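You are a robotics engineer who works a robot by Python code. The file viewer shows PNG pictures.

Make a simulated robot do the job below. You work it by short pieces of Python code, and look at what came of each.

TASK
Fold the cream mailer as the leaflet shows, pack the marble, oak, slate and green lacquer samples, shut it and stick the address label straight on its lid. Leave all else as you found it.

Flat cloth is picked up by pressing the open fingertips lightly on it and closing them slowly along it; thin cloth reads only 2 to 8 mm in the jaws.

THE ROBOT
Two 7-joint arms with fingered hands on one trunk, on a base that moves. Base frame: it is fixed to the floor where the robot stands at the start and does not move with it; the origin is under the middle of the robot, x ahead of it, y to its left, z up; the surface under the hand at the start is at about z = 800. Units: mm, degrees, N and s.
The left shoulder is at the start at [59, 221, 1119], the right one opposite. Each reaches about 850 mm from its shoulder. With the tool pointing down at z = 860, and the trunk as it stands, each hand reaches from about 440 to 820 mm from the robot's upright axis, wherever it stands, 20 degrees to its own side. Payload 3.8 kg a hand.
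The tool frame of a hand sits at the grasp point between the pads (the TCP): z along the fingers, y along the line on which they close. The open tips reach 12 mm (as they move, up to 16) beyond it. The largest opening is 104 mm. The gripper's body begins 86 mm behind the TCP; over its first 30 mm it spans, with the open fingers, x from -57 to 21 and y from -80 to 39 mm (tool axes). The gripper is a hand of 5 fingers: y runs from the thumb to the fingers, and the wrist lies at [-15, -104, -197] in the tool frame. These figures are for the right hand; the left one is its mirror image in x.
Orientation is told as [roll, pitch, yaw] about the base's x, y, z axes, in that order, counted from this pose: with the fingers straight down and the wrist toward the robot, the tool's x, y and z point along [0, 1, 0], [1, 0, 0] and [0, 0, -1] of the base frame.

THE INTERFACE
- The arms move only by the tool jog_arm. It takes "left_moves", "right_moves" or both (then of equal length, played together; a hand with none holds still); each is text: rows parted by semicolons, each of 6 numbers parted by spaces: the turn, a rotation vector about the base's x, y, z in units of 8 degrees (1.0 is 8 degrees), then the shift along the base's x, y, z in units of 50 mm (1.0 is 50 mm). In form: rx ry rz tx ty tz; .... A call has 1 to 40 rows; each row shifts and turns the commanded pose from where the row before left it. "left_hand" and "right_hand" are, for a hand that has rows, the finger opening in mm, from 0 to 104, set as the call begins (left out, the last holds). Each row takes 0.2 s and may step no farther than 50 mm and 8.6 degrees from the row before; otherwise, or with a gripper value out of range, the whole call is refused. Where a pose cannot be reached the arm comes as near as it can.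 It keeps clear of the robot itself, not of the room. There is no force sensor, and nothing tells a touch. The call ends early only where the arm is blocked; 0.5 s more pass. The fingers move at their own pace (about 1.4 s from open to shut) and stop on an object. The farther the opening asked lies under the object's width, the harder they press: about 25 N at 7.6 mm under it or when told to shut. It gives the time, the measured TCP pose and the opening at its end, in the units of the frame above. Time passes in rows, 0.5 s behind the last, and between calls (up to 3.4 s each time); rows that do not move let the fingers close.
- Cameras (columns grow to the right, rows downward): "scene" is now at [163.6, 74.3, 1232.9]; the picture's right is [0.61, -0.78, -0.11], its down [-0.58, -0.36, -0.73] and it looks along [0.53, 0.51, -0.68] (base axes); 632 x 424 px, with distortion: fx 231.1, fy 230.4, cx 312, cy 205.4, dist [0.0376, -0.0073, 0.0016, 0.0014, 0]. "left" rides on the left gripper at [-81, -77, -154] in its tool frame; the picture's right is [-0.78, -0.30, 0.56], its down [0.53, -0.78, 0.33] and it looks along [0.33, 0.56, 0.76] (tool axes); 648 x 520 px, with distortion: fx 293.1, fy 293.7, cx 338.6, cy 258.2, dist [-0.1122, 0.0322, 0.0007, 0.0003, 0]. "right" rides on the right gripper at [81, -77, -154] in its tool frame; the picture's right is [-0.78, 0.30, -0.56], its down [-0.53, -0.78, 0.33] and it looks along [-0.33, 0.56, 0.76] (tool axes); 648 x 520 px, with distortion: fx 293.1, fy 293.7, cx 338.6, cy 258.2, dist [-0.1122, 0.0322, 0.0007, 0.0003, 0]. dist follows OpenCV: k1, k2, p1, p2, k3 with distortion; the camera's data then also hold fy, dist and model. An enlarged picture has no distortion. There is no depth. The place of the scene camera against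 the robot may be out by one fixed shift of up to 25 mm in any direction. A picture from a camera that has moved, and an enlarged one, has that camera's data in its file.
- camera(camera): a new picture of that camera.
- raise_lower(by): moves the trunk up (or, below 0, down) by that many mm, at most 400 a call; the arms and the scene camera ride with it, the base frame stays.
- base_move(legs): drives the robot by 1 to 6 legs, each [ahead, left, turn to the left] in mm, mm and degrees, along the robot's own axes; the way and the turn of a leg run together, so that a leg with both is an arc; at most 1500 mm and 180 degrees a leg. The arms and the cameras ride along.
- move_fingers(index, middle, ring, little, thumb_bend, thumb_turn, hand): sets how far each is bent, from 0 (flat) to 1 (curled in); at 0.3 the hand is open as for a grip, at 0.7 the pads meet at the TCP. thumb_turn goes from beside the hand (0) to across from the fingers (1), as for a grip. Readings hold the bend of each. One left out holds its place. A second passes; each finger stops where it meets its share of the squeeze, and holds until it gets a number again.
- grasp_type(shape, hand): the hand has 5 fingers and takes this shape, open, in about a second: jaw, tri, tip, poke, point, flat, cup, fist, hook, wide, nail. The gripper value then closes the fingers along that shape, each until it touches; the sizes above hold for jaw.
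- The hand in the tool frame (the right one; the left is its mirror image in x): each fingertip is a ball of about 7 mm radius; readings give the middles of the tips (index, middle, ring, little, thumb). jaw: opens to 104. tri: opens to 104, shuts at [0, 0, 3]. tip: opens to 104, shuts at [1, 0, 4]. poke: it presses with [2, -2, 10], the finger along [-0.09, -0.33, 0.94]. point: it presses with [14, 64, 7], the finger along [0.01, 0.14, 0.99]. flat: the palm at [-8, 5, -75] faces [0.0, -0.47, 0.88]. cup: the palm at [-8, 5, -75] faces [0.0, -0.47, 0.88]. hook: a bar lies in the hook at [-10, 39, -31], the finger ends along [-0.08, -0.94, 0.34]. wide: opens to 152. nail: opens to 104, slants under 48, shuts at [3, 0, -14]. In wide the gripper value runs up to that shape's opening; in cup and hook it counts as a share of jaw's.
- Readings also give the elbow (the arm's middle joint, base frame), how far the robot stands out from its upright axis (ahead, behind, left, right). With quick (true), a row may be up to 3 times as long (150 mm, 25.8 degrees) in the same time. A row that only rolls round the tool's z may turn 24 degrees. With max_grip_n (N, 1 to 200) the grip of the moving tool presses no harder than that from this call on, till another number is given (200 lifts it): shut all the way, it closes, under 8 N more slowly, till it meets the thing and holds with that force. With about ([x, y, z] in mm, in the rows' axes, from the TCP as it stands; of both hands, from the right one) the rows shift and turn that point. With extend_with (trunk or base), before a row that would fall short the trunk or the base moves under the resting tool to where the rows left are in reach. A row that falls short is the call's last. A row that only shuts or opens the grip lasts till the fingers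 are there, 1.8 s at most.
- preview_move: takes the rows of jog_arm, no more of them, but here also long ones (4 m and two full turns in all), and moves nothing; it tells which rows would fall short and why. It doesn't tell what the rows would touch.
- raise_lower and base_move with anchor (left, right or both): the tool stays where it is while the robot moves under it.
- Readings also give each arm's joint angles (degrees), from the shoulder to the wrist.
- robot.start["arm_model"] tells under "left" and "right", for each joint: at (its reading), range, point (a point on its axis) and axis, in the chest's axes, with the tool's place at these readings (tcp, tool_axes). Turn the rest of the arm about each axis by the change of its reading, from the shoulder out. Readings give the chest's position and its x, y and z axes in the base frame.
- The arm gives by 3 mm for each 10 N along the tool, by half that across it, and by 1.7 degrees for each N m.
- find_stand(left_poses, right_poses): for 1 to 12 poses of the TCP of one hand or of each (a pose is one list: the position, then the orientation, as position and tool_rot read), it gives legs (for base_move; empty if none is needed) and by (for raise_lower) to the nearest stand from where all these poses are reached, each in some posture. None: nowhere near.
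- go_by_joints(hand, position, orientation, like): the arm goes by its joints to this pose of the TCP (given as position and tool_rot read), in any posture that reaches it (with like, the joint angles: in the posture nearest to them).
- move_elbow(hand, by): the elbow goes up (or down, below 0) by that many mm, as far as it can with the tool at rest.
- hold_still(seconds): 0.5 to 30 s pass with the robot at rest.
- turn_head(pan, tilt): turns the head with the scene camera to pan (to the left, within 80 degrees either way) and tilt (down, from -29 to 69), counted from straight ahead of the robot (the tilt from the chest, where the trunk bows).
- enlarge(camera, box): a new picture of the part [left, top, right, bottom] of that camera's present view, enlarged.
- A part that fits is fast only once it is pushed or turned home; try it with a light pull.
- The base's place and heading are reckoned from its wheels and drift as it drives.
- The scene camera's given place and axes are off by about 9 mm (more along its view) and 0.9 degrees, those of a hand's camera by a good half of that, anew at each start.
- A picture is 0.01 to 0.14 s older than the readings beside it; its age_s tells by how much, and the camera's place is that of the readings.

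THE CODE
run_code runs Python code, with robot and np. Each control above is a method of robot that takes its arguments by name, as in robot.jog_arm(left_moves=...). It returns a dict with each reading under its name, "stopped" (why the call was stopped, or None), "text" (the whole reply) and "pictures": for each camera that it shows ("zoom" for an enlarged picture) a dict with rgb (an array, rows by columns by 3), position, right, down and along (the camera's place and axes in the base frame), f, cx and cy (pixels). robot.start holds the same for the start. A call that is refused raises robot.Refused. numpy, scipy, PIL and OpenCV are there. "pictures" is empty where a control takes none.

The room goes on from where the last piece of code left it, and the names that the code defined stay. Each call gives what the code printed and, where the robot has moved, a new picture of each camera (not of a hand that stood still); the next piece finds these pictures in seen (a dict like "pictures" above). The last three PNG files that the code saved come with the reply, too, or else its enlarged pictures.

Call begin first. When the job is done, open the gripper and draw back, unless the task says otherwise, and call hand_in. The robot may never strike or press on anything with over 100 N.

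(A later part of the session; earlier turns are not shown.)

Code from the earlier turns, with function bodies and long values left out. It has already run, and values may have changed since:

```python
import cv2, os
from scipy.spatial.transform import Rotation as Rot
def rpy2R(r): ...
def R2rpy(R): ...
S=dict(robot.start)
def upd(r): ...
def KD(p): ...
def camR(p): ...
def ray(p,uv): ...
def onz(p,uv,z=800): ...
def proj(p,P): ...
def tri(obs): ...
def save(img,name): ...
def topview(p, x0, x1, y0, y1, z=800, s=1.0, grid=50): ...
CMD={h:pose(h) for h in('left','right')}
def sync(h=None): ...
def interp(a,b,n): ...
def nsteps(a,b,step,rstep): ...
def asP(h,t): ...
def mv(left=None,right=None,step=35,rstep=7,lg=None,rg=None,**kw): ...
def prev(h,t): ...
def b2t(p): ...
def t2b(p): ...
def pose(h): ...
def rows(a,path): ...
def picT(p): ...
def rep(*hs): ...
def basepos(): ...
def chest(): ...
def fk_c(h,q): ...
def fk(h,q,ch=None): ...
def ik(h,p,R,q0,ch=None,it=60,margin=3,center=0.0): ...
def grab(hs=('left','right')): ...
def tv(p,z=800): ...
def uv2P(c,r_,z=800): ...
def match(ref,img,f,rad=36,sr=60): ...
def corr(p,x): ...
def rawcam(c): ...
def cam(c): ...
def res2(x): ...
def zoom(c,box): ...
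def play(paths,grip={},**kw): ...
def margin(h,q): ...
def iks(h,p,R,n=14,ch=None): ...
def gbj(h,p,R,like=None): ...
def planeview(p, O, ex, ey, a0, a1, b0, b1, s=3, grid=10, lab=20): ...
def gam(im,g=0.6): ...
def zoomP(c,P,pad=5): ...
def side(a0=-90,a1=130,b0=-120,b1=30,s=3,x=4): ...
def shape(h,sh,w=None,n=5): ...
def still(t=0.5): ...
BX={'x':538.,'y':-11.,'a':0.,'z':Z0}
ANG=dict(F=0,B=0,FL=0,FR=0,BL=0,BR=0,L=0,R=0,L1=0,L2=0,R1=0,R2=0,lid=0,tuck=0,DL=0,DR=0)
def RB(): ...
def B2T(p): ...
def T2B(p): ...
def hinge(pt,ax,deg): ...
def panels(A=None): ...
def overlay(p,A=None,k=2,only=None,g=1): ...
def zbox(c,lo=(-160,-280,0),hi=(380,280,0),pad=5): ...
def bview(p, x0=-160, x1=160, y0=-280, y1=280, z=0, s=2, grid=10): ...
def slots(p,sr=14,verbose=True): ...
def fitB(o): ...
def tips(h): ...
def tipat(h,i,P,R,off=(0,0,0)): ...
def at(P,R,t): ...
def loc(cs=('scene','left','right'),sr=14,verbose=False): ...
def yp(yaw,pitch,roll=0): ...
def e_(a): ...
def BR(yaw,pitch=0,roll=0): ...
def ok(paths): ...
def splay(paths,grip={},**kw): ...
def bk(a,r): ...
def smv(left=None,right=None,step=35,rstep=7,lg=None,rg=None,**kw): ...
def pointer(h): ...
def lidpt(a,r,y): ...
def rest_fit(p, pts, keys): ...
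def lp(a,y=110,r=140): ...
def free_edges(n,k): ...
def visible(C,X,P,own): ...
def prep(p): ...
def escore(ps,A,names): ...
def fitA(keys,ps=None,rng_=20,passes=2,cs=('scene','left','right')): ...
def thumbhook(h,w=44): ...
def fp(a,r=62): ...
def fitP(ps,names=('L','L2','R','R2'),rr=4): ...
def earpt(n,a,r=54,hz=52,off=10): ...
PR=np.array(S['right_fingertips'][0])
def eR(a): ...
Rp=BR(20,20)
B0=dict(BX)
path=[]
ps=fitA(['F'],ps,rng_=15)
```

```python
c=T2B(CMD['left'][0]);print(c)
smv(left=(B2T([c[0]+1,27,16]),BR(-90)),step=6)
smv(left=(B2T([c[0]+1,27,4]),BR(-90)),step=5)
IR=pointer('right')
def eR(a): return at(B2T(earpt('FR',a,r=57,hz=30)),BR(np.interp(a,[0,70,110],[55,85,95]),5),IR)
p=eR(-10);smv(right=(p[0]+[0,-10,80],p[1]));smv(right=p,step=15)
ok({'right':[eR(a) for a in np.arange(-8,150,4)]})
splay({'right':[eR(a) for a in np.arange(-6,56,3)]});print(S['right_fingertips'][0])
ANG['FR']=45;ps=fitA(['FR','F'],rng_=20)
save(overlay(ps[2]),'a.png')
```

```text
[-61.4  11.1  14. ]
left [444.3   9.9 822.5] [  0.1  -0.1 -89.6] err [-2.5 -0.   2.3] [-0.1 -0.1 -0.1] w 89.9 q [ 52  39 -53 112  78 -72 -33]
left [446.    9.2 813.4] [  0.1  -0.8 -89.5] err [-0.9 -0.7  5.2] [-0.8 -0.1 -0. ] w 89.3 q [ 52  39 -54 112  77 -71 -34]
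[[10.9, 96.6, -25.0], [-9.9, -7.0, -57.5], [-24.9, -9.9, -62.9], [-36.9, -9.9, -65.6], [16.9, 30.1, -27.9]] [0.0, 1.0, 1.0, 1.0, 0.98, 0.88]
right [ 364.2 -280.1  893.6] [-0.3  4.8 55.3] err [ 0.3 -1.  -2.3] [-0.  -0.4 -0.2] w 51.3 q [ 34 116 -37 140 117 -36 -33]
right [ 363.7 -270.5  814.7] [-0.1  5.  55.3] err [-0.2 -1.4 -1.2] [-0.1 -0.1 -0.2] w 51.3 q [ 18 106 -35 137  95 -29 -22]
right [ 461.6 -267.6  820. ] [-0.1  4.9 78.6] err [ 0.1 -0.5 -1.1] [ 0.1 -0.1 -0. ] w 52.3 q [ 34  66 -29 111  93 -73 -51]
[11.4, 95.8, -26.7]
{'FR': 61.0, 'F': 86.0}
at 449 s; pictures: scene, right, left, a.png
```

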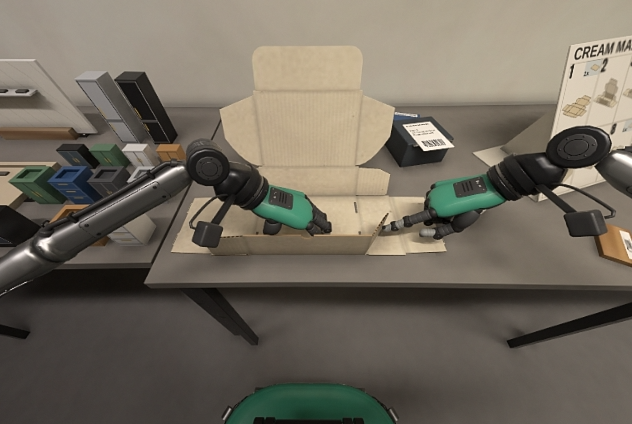

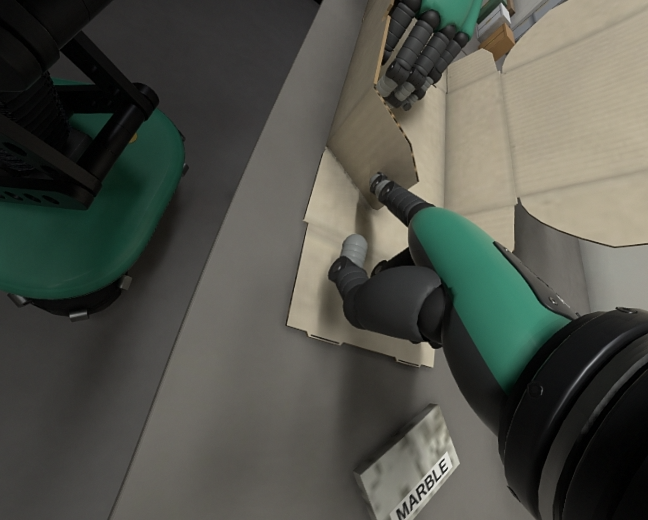

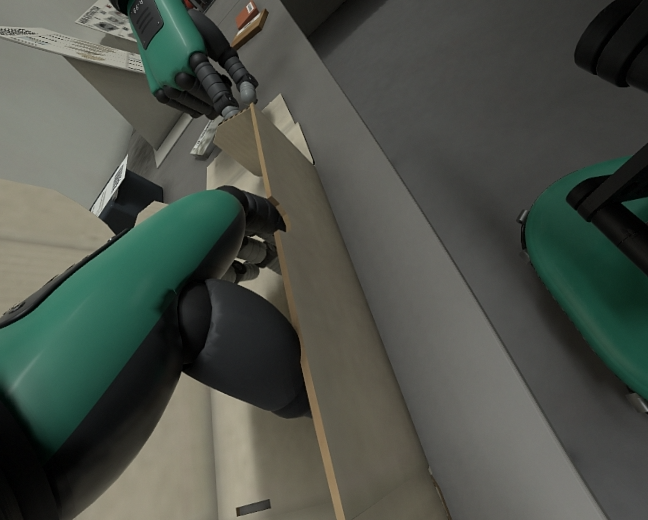

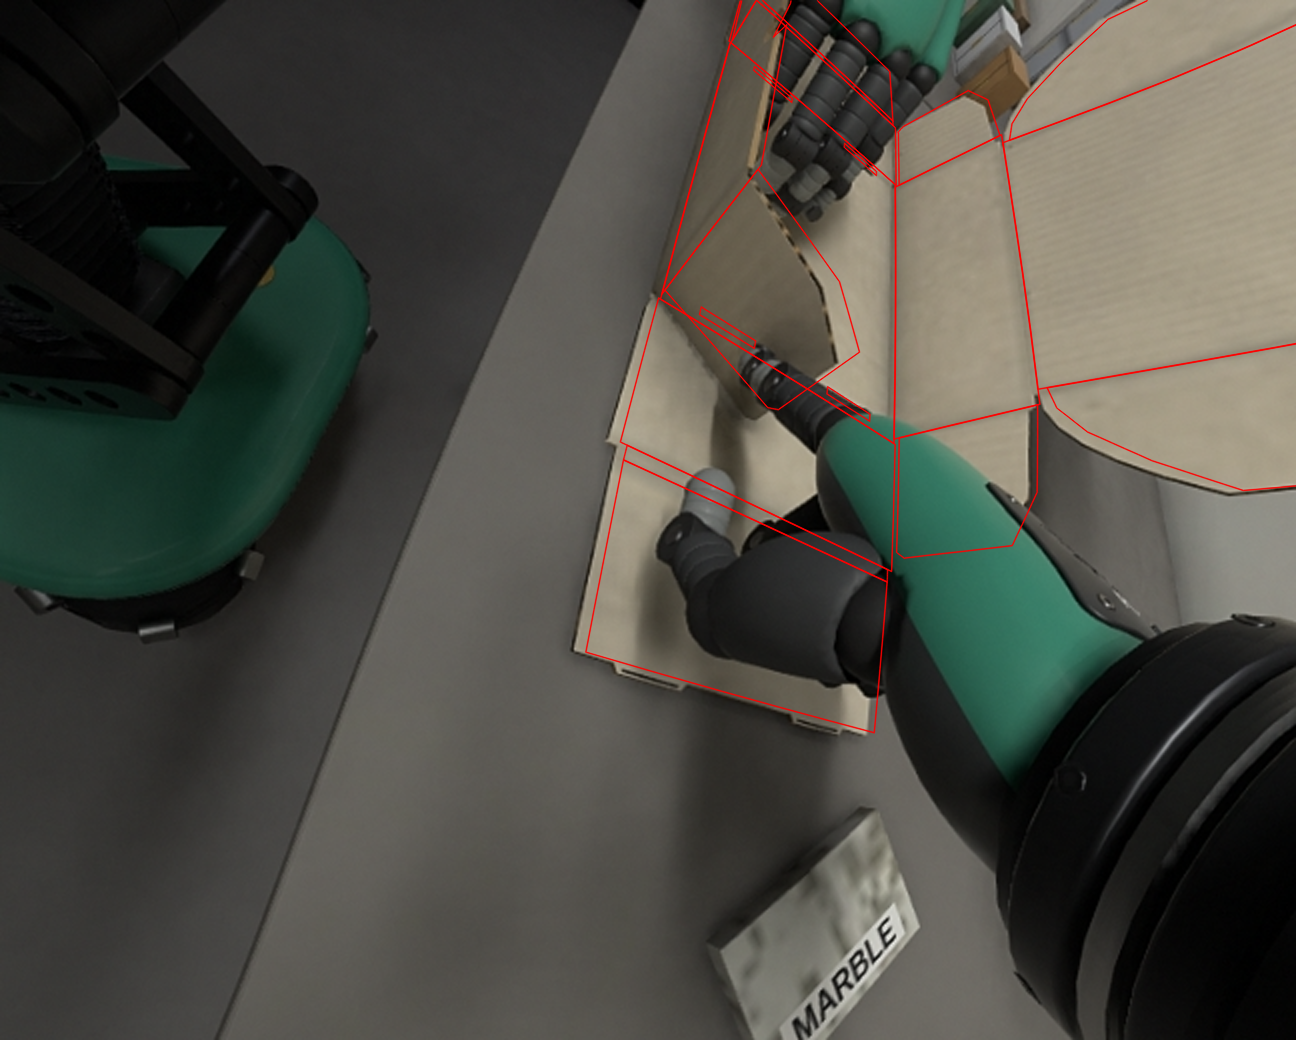

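```python
fitP(ps);ANG['F']=85
splay({'right':[eR(a) for a in np.arange(57,136,3)]});print(S['right_fingertips'][0])
ANG['FR']=132;ps=fitA(['FR'],rng_=12)
save(overlay(ps[2]),'a.png')
splay({'right':[eR(a) for a in np.arange(130,60,-5)]})
smv(right=(CMD['right'][0]+[0,-25,50],None))
ANG['FR']=90;ps=[cam(c) for c in('scene','left','right')];fitP(ps);ps=fitA(['FR','F'],ps,rng_=18)
save(overlay(ps[2]),'b.png')
```

```text
box {'x': 504.7, 'y': -17.8, 'a': 0.3, 'z': 804.2}
right [ 493.3 -192.2  820. ] [-0.2  4.9 94.9] err [-0.3 -0.5 -1.7] [ 0.1 -0.2 -0.4] w 51.3 q [ 48  48 -39 101  87 -86 -58]
[19.7, 96.7, -25.3]
{'FR': 146.0}
right [ 472.4 -259.4  820.9] [-0.3  5.  83.2] err [-0.8  0.8 -0.8] [-0.  -0.3  0.1] w 50.8 q [ 38  62 -30 107  92 -78 -55]
right [ 472.1 -284.1  870.9] [-0.3  5.  83.2] err [-1.2  1.  -0.8] [-0.  -0.3  0.1] w 50.8 q [ 40  65 -26 107  98 -84 -55]
box {'x': 505.0, 'y': -17.1, 'a': 0.2, 'z': 804.2}
{'FR': 98.0, 'F': 88.0}
at 461 s; pictures: scene, right, a.png, b.png
```

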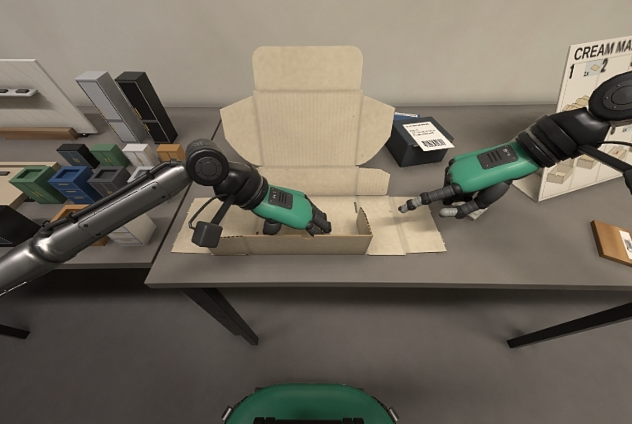

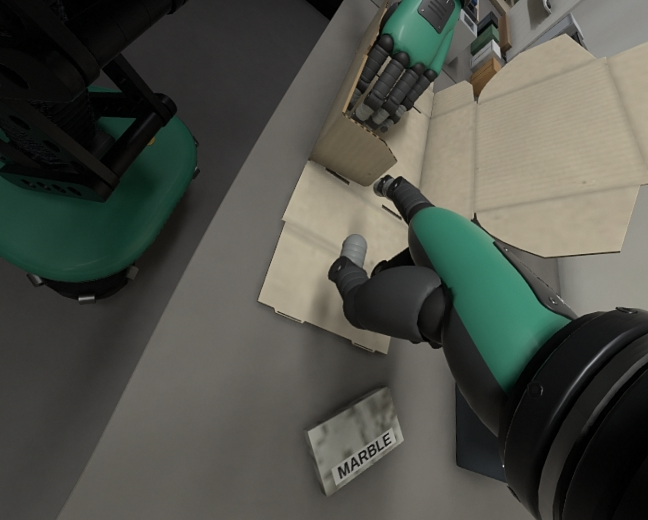

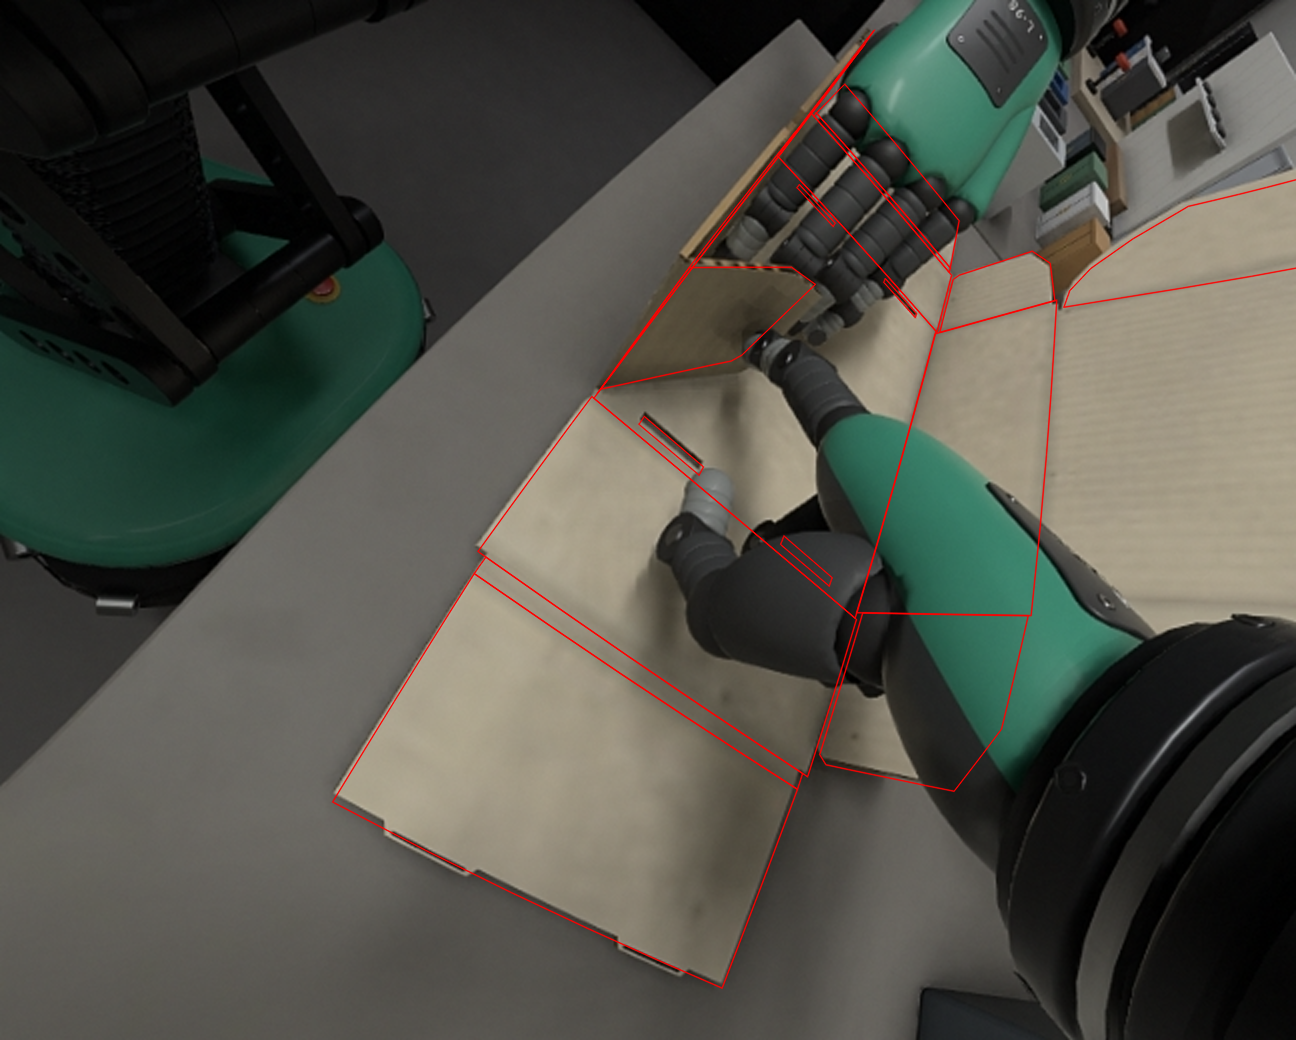

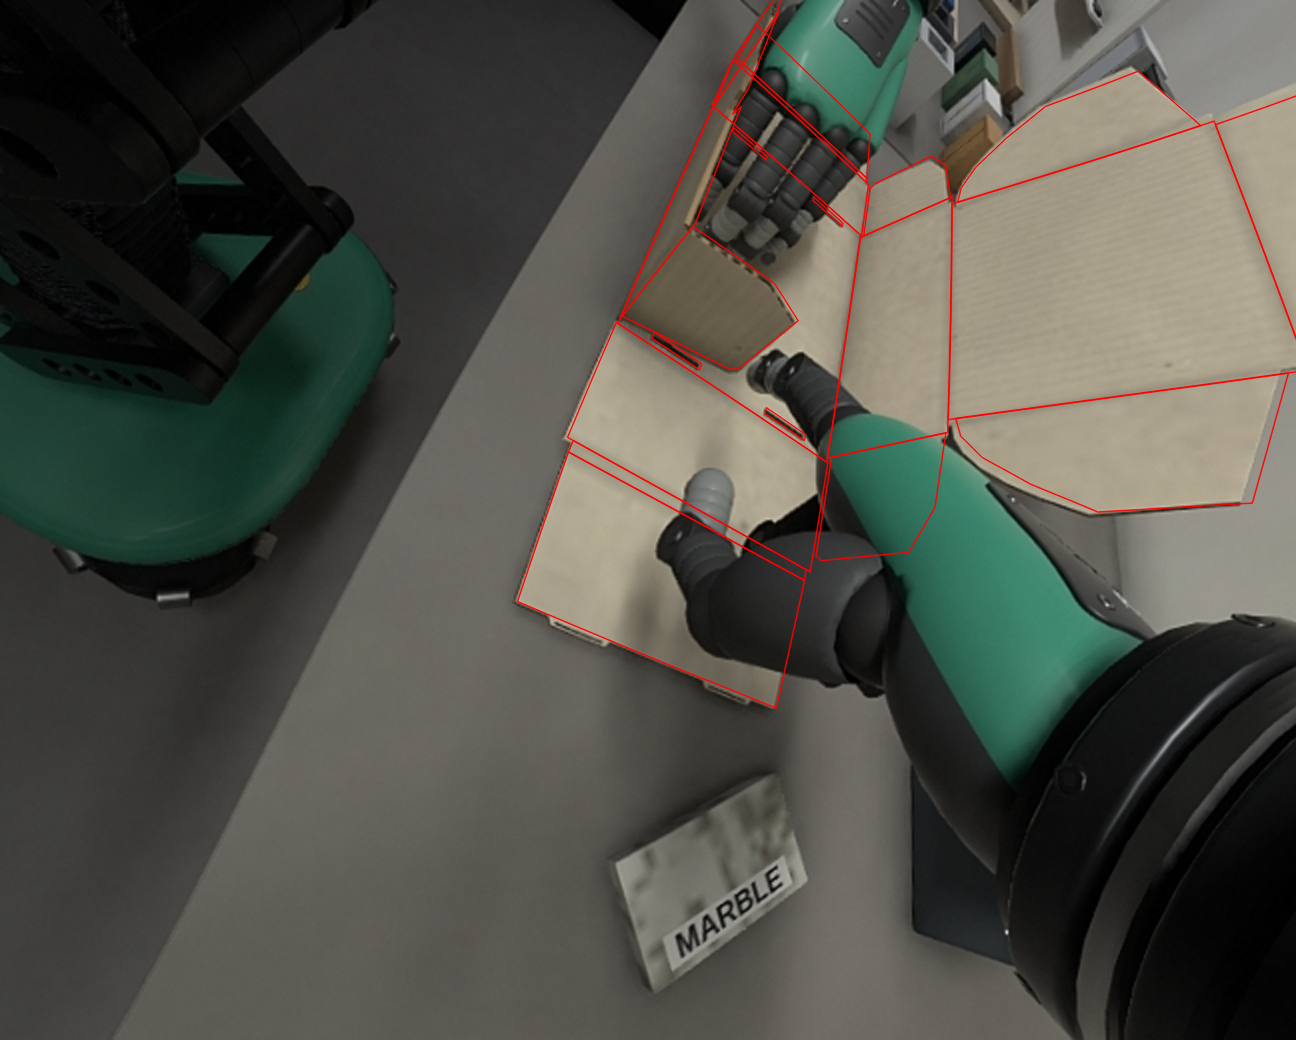

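```python
smv(left=(B2T([-50,27,25]),BR(-90)),step=6)
smv(left=(B2T([-45,27,110]),BR(-90)),step=20)
smv(left=(B2T([-90,220,130]),BR(-70)),right=(B2T([-30,-220,130]),BR(80)))
shape('right','jaw',90);IL=pointer('left')
smv(right=(B2T([-45,-22,110]),BR(90)))
smv(right=(B2T([-47,-22,22]),BR(90)),step=15)
ps=[cam(c) for c in('scene','left','right')];fitP(ps)
smv(right=(B2T([-60,-22,16]),BR(90)),step=4)
smv(right=(B2T([-60,-22,4]),BR(90)),step=4)
ps=[cam(c) for c in('scene','left','right')];fitP(ps);ps=fitA(['F','FR','FL'],ps,rng_=8)
save(overlay(ps[1]),'a.png')
```

```text
left [452.1  10.5 830. ] [  0.1   0.  -89.6] err [-2.7  0.8  0.8] [ 0.  -0.1  0.2] w 90.2 q [ 54  39 -53 111  79 -73 -33]
left [457.3  11.3 914.4] [  0.   -0.2 -89.5] err [-2.6  1.6  0.2] [-0.2 -0.   0.3] w 90.2 q [ 63  37 -49 112  85 -82 -27]
left [411.5 202.8 936.6] [  0.6   0.  -69.9] err [-2.6  0.2  2.4] [ 0.2 -0.6 -0.1] w 90.2 q [ 35  88 -22 130 110 -61 -34]
right [ 476.6 -237.6  933.8] [ 0.2  0.2 80.2] err [ 0.8 -0.4 -0.4] [-0.2  0.2 -0. ] w 50.8 q [ 48  61 -25 111 100 -86 -43]
[[-10.0, 96.3, -26.0], [10.1, -7.4, -58.4], [25.1, -9.2, -63.8], [36.9, -10.0, -66.1], [-18.3, 31.4, -26.4]] [0.01, 1.0, 1.0, 1.0, 0.98, 0.87]
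right [458.4 -40.1 914.7] [ 0.2  0.2 90.2] err [-1.7 -0.9  0.5] [-0.2  0.2 -0. ] w 92.1 q [ 59  33 -45 111  82 -86 -28]
right [456.5 -38.4 824.6] [ 0.2  0.1 90.2] err [-1.5  0.9 -1.6] [-0.1  0.2 -0. ] w 92.1 q [ 50  35 -49 109  76 -78 -36]
box {'x': 505.7, 'y': -15.8, 'a': 0.0, 'z': 804.2}
right [445.6 -36.4 819. ] [ 0.1  0.1 90.2] err [-0.1  1.4 -1.2] [-0.1  0.1  0.2] w 92.1 q [ 49  36 -49 111  75 -77 -34]
right [446.5 -37.1 814. ] [-0.2 -0.6 90.2] err [0.8 0.7 5.8] [ 0.6 -0.2  0.2] w 91.2 q [ 49  36 -50 111  75 -74 -35]
box {'x': 506.2, 'y': -15.1, 'a': 0.0, 'z': 804.2}
{'F': 88.0, 'FR': 98.0, 'FL': -2.0}
at 477 s; pictures: scene, right, left, a.png
```

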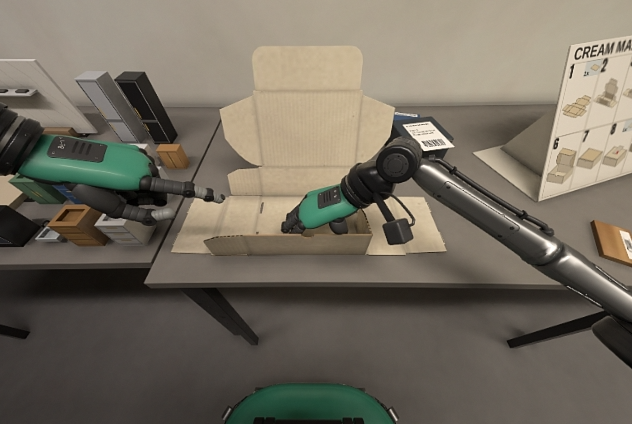

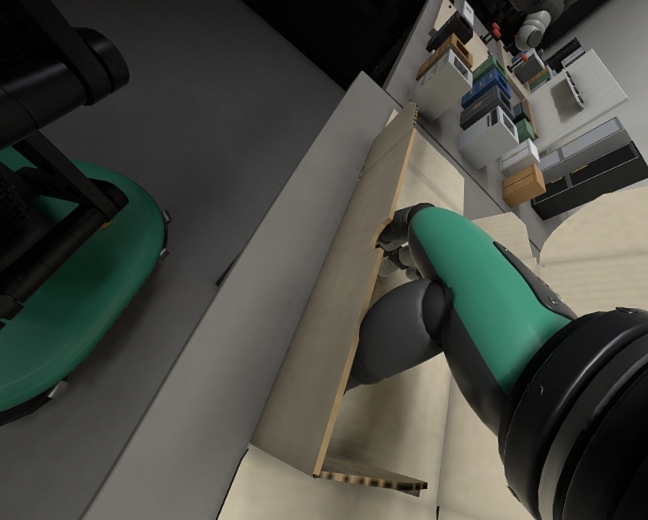

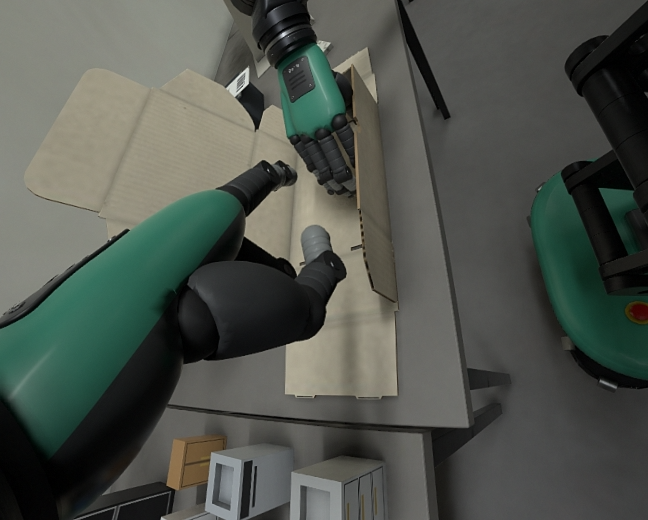

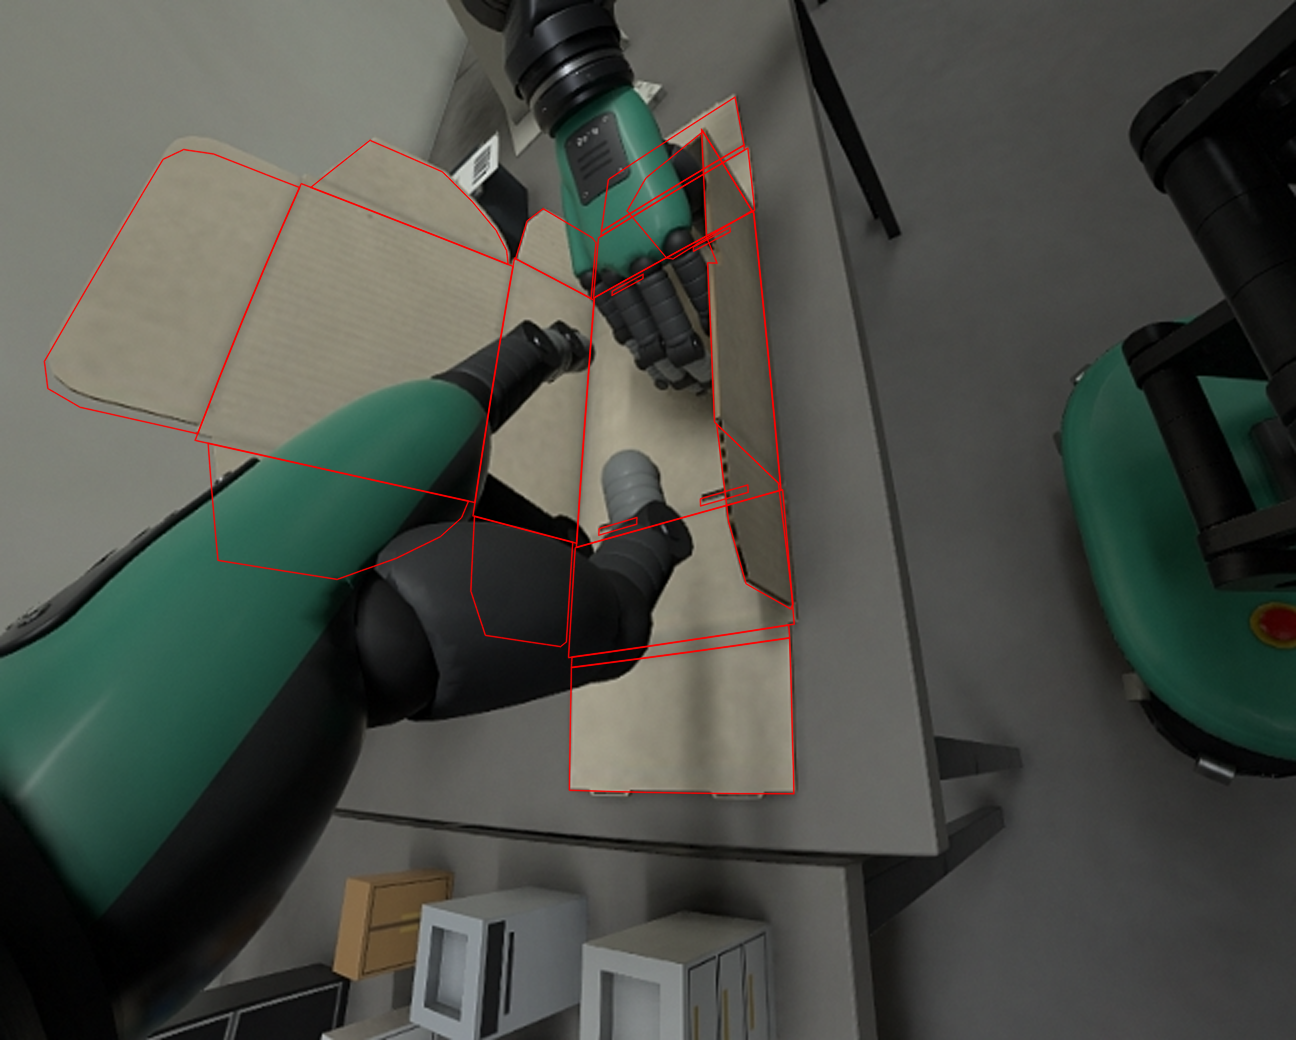

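```python
ANG['FL']=0;ANG['F']=87
def eL(a): return at(B2T(earpt('FL',a,r=57,hz=30)),BR(-np.interp(a,[0,70,110],[55,85,95]),5),IL)
p=eL(-10);smv(left=(p[0]+[0,10,90],p[1]));smv(left=p,step=15)
splay({'left':[eL(a) for a in np.arange(-6,58,3)]});print(S['left_fingertips'][0])
ANG['FL']=55;ps=fitA(['FL','F'],rng_=10)
save(overlay(ps[1]),'a.png')
```

```text
left [357.7 245.2 908.8] [  0.1   4.8 -54.9] err [-3.1 -0.3  3.2] [-0.1 -0.2  0.1] w 50.6 q [ 41 117 -39 142 118 -39 -31]
left [358.  236.1 816.7] [  0.1   4.9 -54.8] err [-2.8  0.6  1.1] [-0.  -0.1  0.2] w 50.6 q [ 25 106 -41 139  93 -30 -20]
left [460.6 232.3 819.7] [  0.2   4.7 -79.5] err [-2.2 -0.4  0.9] [-0.3 -0.3 -0.1] w 49.0 q [ 38  69 -34 112  95 -71 -51]
[-4.1, 92.3, -19.9]
{'FL': 56.0, 'F': 87.0}
at 486 s; pictures: scene, left, a.png
```

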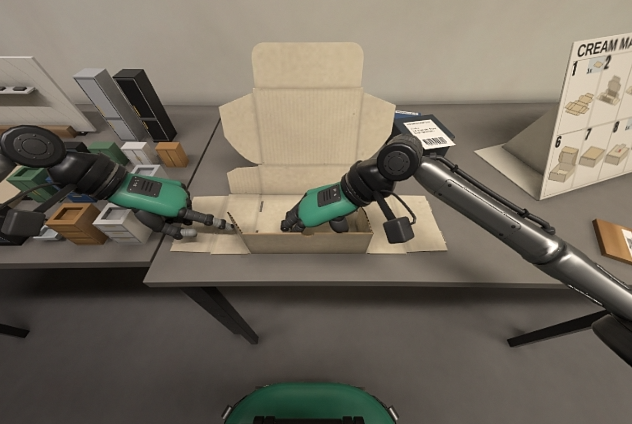

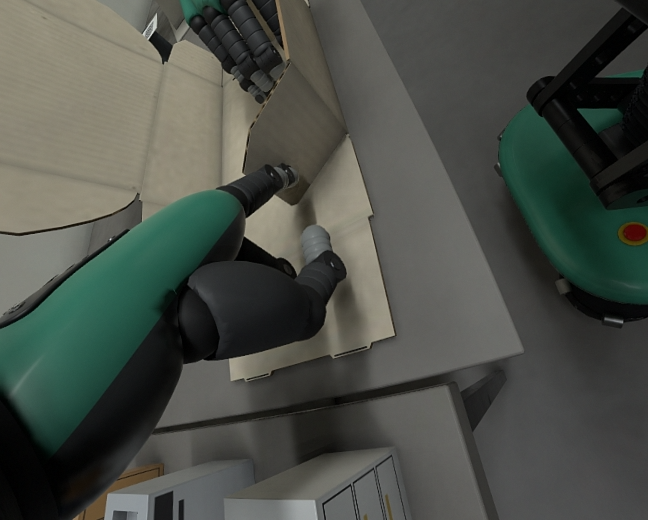

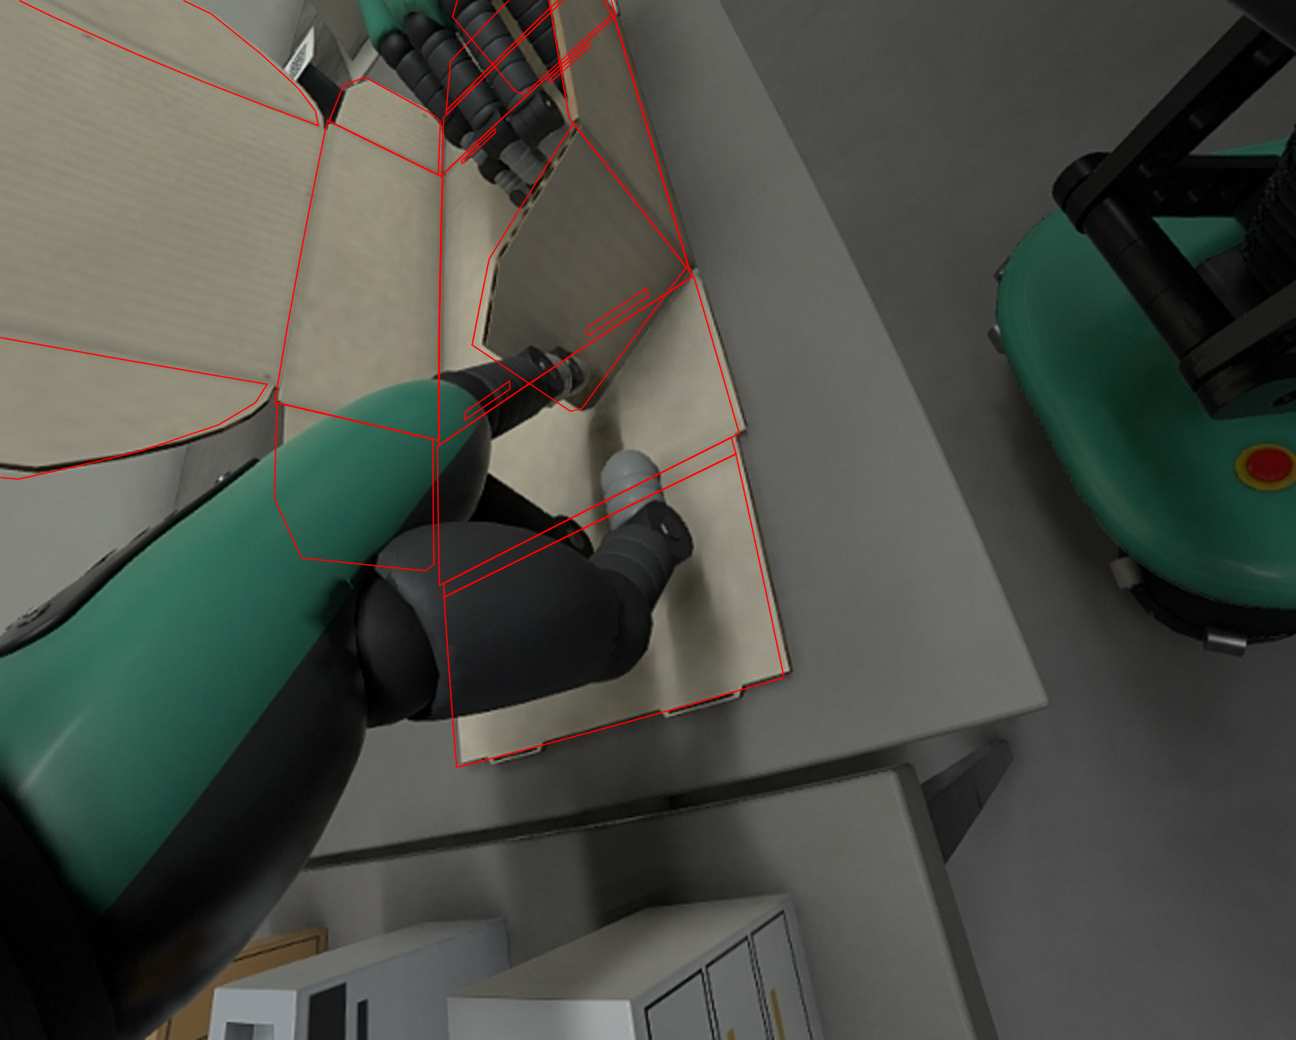

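```python
splay({'left':[eL(a) for a in np.arange(60,133,3)]});print(S['left_fingertips'][0])
splay({'left':[eL(a) for a in np.arange(127,60,-5)]})
smv(left=(CMD['left'][0]+[0,10,60],None))
ANG['FL']=92;ps=[cam(c) for c in('scene','left','right')];fitP(ps);ps=fitA(['FL','F','B','lid','DL'],ps,rng_=14)
save(overlay(ps[1]),'b.png')
```

```text
left [494.8 162.5 820.5] [  0.4   4.9 -95.4] err [-1.3  1.4  1.3] [-0.1 -0.4 -0.4] w 55.0 q [ 51  50 -42 101  89 -84 -58]
[-5.0, 98.4, -28.1]
left [468.  229.3 819.3] [  0.2   4.7 -81.8] err [-1.7  0.2  0.3] [-0.3 -0.2 -0.2] w 51.3 q [ 39  65 -34 109  94 -74 -53]
left [468.3 240.4 880.4] [  0.1   4.7 -81.8] err [-1.4  1.2  1.4] [-0.3 -0.1 -0.2] w 51.3 q [ 44  68 -30 111  99 -81 -50]
box {'x': 505.7, 'y': -15.8, 'a': 0.1, 'z': 804.2}
{'FL': 90.0, 'F': 89.0, 'B': 74.0, 'lid': -6.6, 'DL': 17.0}
at 496 s; pictures: scene, left, b.png
```

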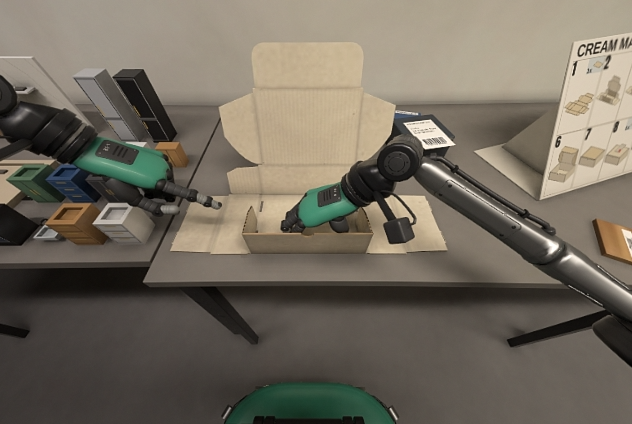

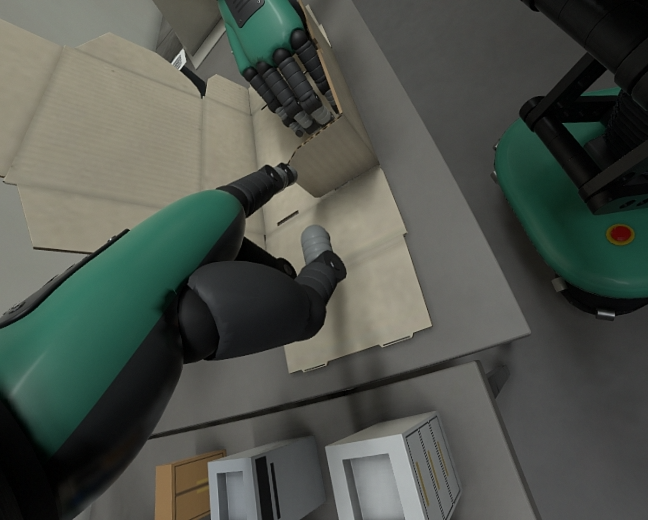

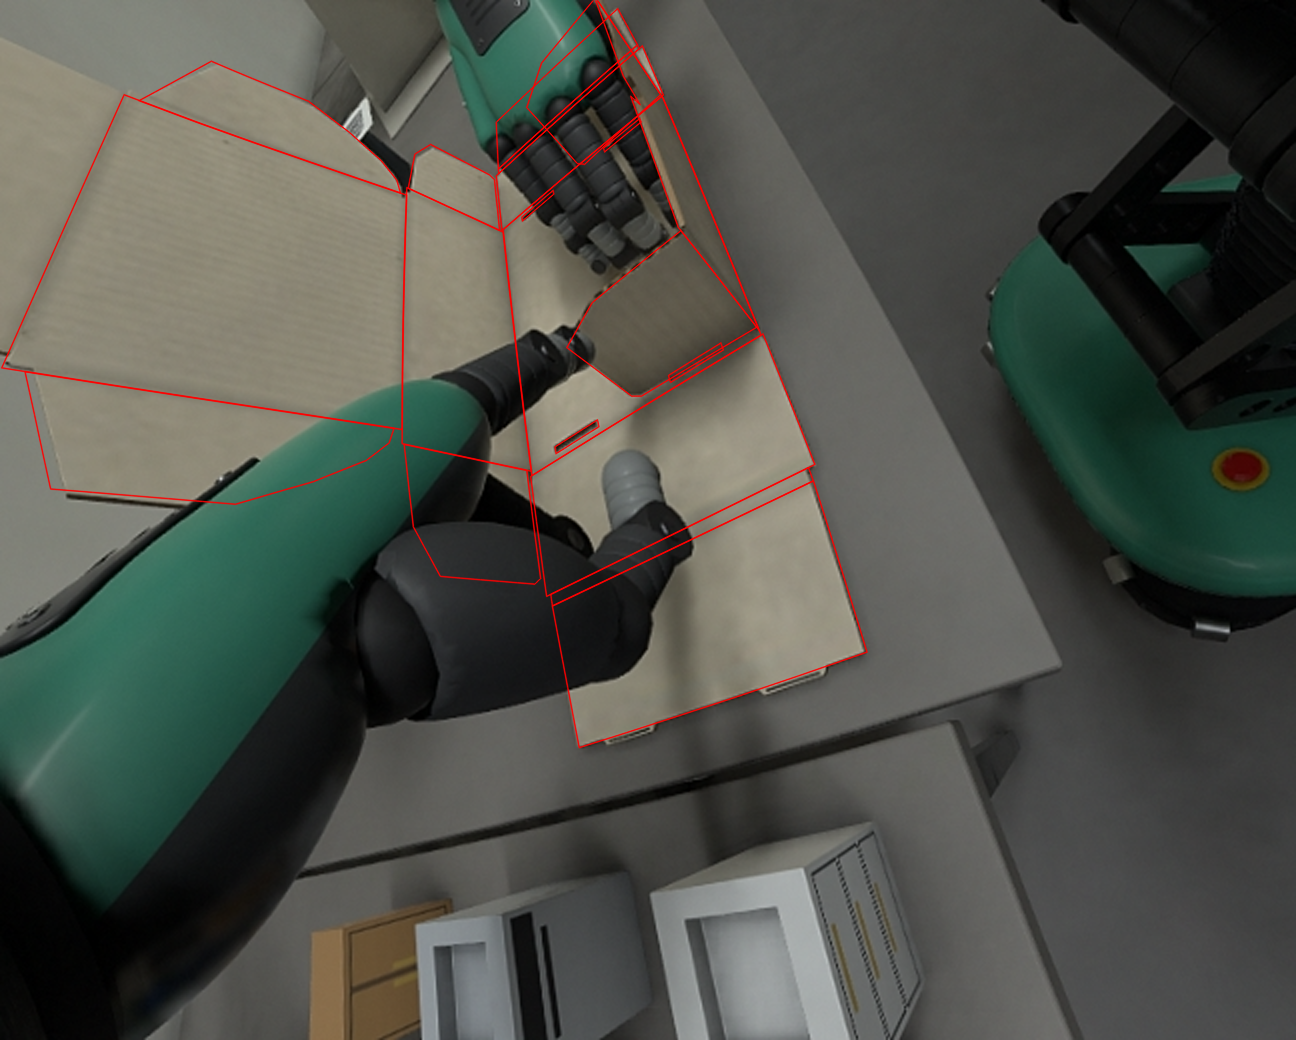

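```python
ANG['DL']=12
smv(right=(B2T([-52,-22,25]),BR(90)),step=5)
smv(right=(B2T([-34,-10,25]),BR(50)),rg=70,step=10);still(0.5)
smv(right=(B2T([-34,-10,4]),BR(50)),step=5);print(T2B(tips('right')))
def wp(a,y=92,r=58): return at(lidpt(a,r,y),BR(np.interp(a,[55,80],[-100,-108]),np.interp(a,[55,100],[-8,0])),IL)
smv(left=at(B2T([20,200,110]),BR(-88,0),IL))
smv(left=at(B2T([100,205,85]),BR(-90,-5),IL))
p=wp(52,200);ok({'left':[p]+[wp(52,y) for y in(160,120,92)]+[wp(a) for a in np.arange(55,115,5)]})
smv(left=p,step=15);smv(left=wp(52),step=12)
```

```text
right [453.5 -38.  827.3] [ 0.2  0.  90.2] err [-0.3 -0.1 -1.9] [-0.   0.2  0.1] w 93.2 q [ 52  36 -49 110  77 -77 -34]
right [471.4 -24.5 828.2] [ 0.1  0.1 49.8] err [-0.4  1.3 -1. ] [-0.   0.1 -0.3] w 68.3 q [ 46  34 -50 120  45 -75  12]
right [472.2 -26.8 814.9] [-0.1 -0.3 50. ] err [ 0.4 -0.9  6.7] [ 0.2 -0.3 -0.1] w 68.5 q [ 45  35 -51 119  44 -73  12]
[[-11.4  24.5   7.2]
 [  1.5  14.6   7.8]
 [ 15.1   4.3  10.5]
 [ 26.2  -4.7  23.5]
 [-61.3 -42.5   8.1]]
left [528.5 282.6 888.6] [  0.2   0.  -87.9] err [-3.3  1.8  0.4] [ 0.  -0.2 -0. ] w 51.3 q [ 54  58 -32  88 101 -92 -67]
left [612.3 284.1 856.5] [  0.2  -5.3 -90.3] err [-2.9  1.   1.6] [-0.3 -0.2 -0.4] w 51.3 q [ 68  40 -37  53  95 -96 -85]
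left hand would fall short: row 1 (row 1: the arm is stretched; short by 11.0 mm and 2.0 degrees; another posture of the arm reaches the last pose; with extend_with the robot looks for a place from which the rows are in reach)
left fingertips at the last pose, as now bent (base frame): [[391.0, 589.0, 856.0], [413.0, 693.0, 890.0], [428.0, 694.0, 895.0], [439.0, 696.0, 898.0], [385.0, 654.0, 859.0]]
Traceback (most recent call last):
  File "code77", line 9, in <module>
    p=wp(52,200);ok({'left':[p]+[wp(52,y) for y in(160,120,92)]+[wp(a) for a in np.arange(55,115,5)]})
                 ~~^^^^^^^^^^^^^^^^^^^^^^^^^^^^^^^^^^^^^^^^^^^^^^^^^^^^^^^^^^^^^^^^^^^^^^^^^^^^^^^^^^^
  File "code45", line 6, in ok
    if 'short' in t: print(t);raise RuntimeError('preview short')
                              ^^^^^^^^^^^^^^^^^^^^^^^^^^^^^^^^^^^
RuntimeError: preview short
at 503 s; pictures: scene, right, left
```

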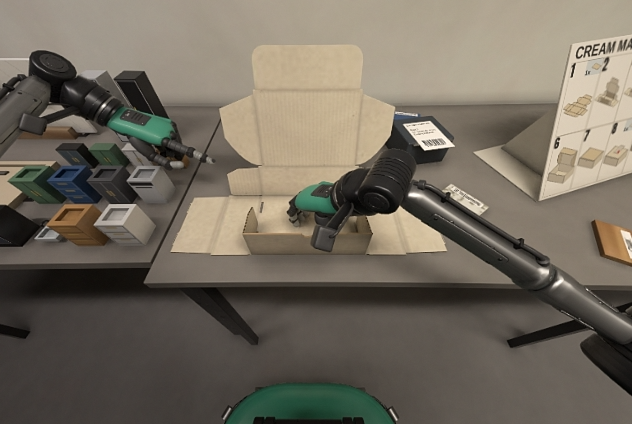

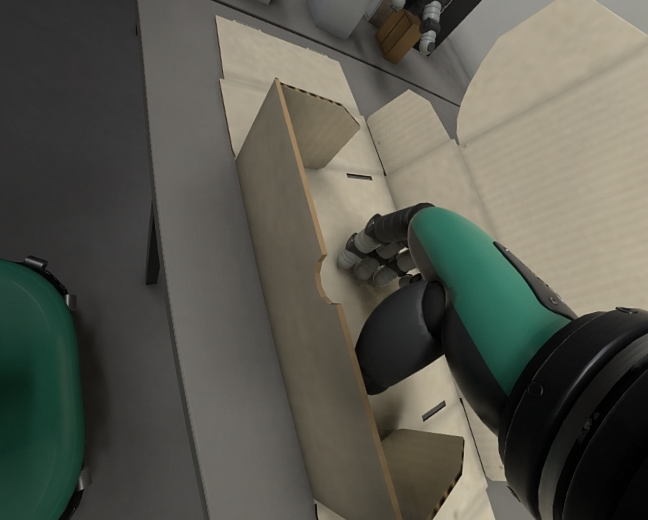

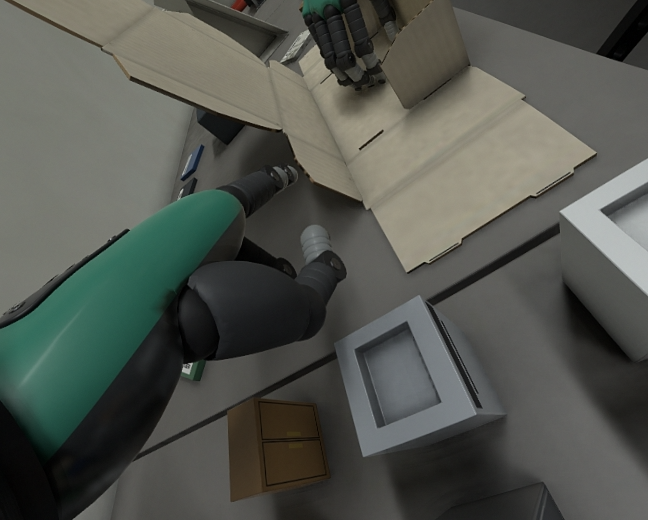

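```python
def seg(a,b,ra,rb,n=4): return [np.r_[np.array(a)+(np.array(b)-np.array(a))*t,ra+(rb-ra)*t] for t in np.linspace(0,1,n)]
def two(a,b,L1,L2,sg):
    a=np.array(a,float);b=np.array(b,float);d=b-a;D=min(np.linalg.norm(d[1:]),L1+L2-.1);u=d[1:]/np.linalg.norm(d[1:])
    x=(D*D+L1*L1-L2*L2)/(2*D);hh=np.sqrt(max(0,L1*L1-x*x));n=np.array([u[1],-u[0]])*sg
    return np.r_[(a[0]+b[0])/2,a[1:]+u*x+n*hh]
def spheres(h,ft=None):
    ft=np.array(ft if ft is not None else S[h+'_fingertips'],float).copy()
    if h=='left': ft[:,0]*=-1
    out={}
    out['body']=[np.r_[x,y,z,16] for x in(2,-18,-38) for y,z in[(18,-86),(0,-97),(-20,-108),(-40,-119),(-58,-130)]]
    out['wrist']=[np.r_[-15,-72,-153,34],np.r_[-15,-104,-197,48]]
    out['cam']=[np.r_[84,-82,-161,28]]+seg([10,-100,-185],[70,-85,-165],12,12)
    for i,(nm,k) in enumerate(zip(('index','middle','ring','little'),([6,27,-81],[-11,29,-83],[-28,26,-84],[-44,18,-88]))):
        t=ft[i]
        if t[2]<-40 and t[1]<5:
            dz=-8 if i==3 else 0;pip=[t[0],31,-31+dz];dip=[t[0],2,-31+dz]
            out[nm]=seg(k,pip,9,9)+seg(pip,dip,9,9)+seg(dip,t,8,7.5,3)
        else:
            pip=two(k,t,50 if i<3 else 42,43 if i<3 else 38,1);out[nm]=seg(k,pip,9,9)+seg(pip,t,8.5,7.5)
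    t=ft[4]
    if t[1]>15 and t[2]>-35: out['thumb']=seg([8,-28,-95],[12,-25,-68],14,16,3)+seg([14,-22,-50],[16,7,-25],11,9)+seg([16,7,-25],t,9,8,3)
    elif t[2]<-8 and t[1]<-5 and abs(t[0])<15:
        ip=t+[0,-27,-5];m=[0,ip[1]*0.35-30,-52];out['thumb']=seg([0,-33,-98],[0,m[1]+4,-70],14,16,3)+seg(m,ip,11,9)+seg(ip,t,9,7.5,3)
    else:
        m=two([0,-33,-100],t,52,58,-1);out['thumb']=seg([0,-33,-98],0.35*np.array([0,-33,-98])+0.65*m,14,16,3)+seg(m,t,11,8,5)
    for k in out:
        out[k]=np.array(out[k])
        if h=='left': out[k][:,0]*=-1
    return out
OBS={'models':([670,505,835],[230,200,35],0),'tall':([825,445,890],[35,60,90],0),'disp':([752,-302,840],[55,58,40],11),'leaflet':([740,-640,920],[150,180,120],0),'table':([700,0,780],[324,900,21],0)}
def dbox(X,o):
    c,hs,a=o;R=Rot.from_euler('z',a,degrees=True).as_matrix();q=np.abs((X-c)@R)-hs
    return np.linalg.norm(np.maximum(q,0),axis=1)+np.minimum(q.max(1),0)
def dpoly(X,poly):
    c=poly.mean(0);u,s,vt=np.linalg.svd(poly-c);q=(X-c)@vt.T;pl=cv2.convexHull(np.float32((poly-c)@vt[:2].T))
    d=np.array([max(0,-cv2.pointPolygonTest(pl,(float(a),float(b)),True)) for a,b in q[:,:2]]);return np.hypot(d,q[:,2])-1.5
def clear(h,path,As=None,thr=10,ft=None,box=True,other=None):
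    sp=spheres(h,ft);res={}
    oh='left' if h=='right' else 'right';po,Ro=other or CMD[oh];so=np.concatenate(list(spheres(oh).values()));Xo=so[:,:3]@Ro.T+po
    for i,(p,R) in enumerate(path):
        P=panels(As[i] if As is not None else None) if box else {}
        for k,s in sp.items():
            X=s[:,:3]@R.T+p;XB=T2B(X)
            ds={n:(dbox(X,o)-s[:,3]).min() for n,o in OBS.items()}
            ds['hand']=(np.linalg.norm(X[:,None]-Xo[None],axis=2)-s[:,3,None]-so[None,:,3]).min()
            for n,poly in P.items():
                if n[0]!='s' and np.linalg.norm(XB-poly.mean(0),axis=1).min()<200: ds[n]=(dpoly(XB,poly)-s[:,3]).min()
            for n,d in ds.items():
                if d<thr and d<res.get((k,n),(99,0))[0]: res[(k,n)]=(round(float(d)),i)
    print('clear',h,{f'{k}/{n}':v for (k,n),v in sorted(res.items(),key=lambda kv:kv[1])})
    return res
def wp(a,y=92,r=58): return at(lidpt(a,r,y),BR(np.interp(y,[100,180],[np.interp(a,[55,80],[-100,-108]),-90]),np.interp(a,[55,100],[-6,0])),IL)
entry=[at(B2T([118,195,85]),BR(-90,-5),IL),at(B2T([122,165,70]),BR(-90,-5),IL),wp(50,130),wp(52,92)]
clear('left',entry,thr=15)
aa=np.arange(55,115,5);clear('left',[wp(a) for a in aa],[{'B':max(74,a+5)} for a in aa])
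clear('right',[CMD['right']],[{'B':114,'lid':-5}],thr=15)
ok({'left':entry+[wp(a) for a in aa]})
```

```text
clear left {'index/BL': (10, 3), 'index/B': (10, 3), 'index/DL': (10, 3), 'index/lid': (12, 3)}
clear left {'index/B': (-7, 11), 'index/DL': (-5, 3), 'index/BL': (-3, 3), 'index/lid': (-1, 3), 'thumb/BL': (5, 3)}
clear right {'index/base': (-9, 0), 'thumb/base': (-9, 0), 'middle/base': (-8, 0), 'ring/base': (-6, 0), 'thumb/F': (-5, 0), 'index/table': (-4, 0), 'middle/table': (-4, 0), 'thumb/table': (-4, 0), 'ring/table': (-1, 0), 'little/base': (7, 0), 'body/lid': (12, 0), 'little/table': (12, 0), 'little/lid': (14, 0)}
at 503 s; pictures: scene
```

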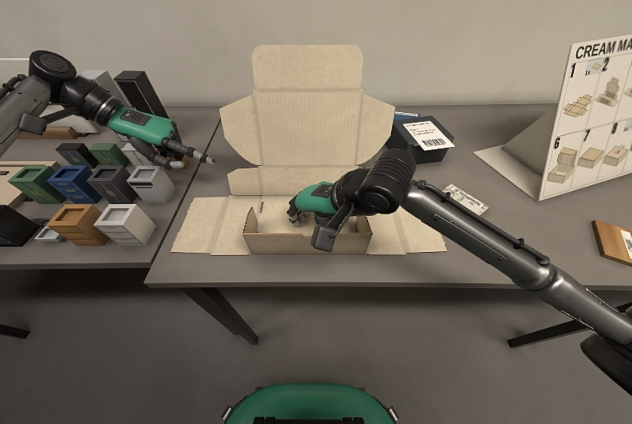

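```python
def via(h,pts,step=12,rstep=5):
    path=[];a=CMD[h]
    for b in pts:
        path+=interp(a,b,nsteps(a,b,step,rstep));a=b
    return path
splay({'left':via('left',entry)})
splay({'left':[wp(a) for a in np.arange(54,109,2)]});print(S['left_fingertips'][0])
ANG['B']=110;ps=fitA(['B','lid'],rng_=12);save(overlay(ps[1]),'a.png')
splay({'left':[wp(a) for a in np.arange(105,58,-3)]})
ANG['B']=86;ps=fitA(['B','lid','DL'],rng_=12);save(overlay(ps[1]),'b.png')
```

```text
left [640.6 167.4 813.3] [  0.4  -6.  -99.9] err [-2.5  1.   0.8] [-0.1 -0.4  0. ] w 51.3 q [ 74  22 -42  37  89 -94 -93]
left [602.5 165.6 834.4] [   0.    -0.4 -107.7] err [-0.3  0.7  2.6] [-0.4  0.1  0.2] w 50.6 q [ 69  29 -45  58  90 -97 -86]
[-14.4, 95.5, -25.1]
{'B': 120.0, 'lid': -1.6}
left [637.1 167.5 818.8] [   0.1   -5.4 -101.4] err [-1.8  1.5  0.7] [-0.1 -0.1  0.1] w 50.9 q [ 74  22 -43  38  90 -94 -93]
{'B': 84.0, 'lid': -1.6, 'DL': 14.0}
at 516 s; pictures: scene, left, a.png, b.png
```

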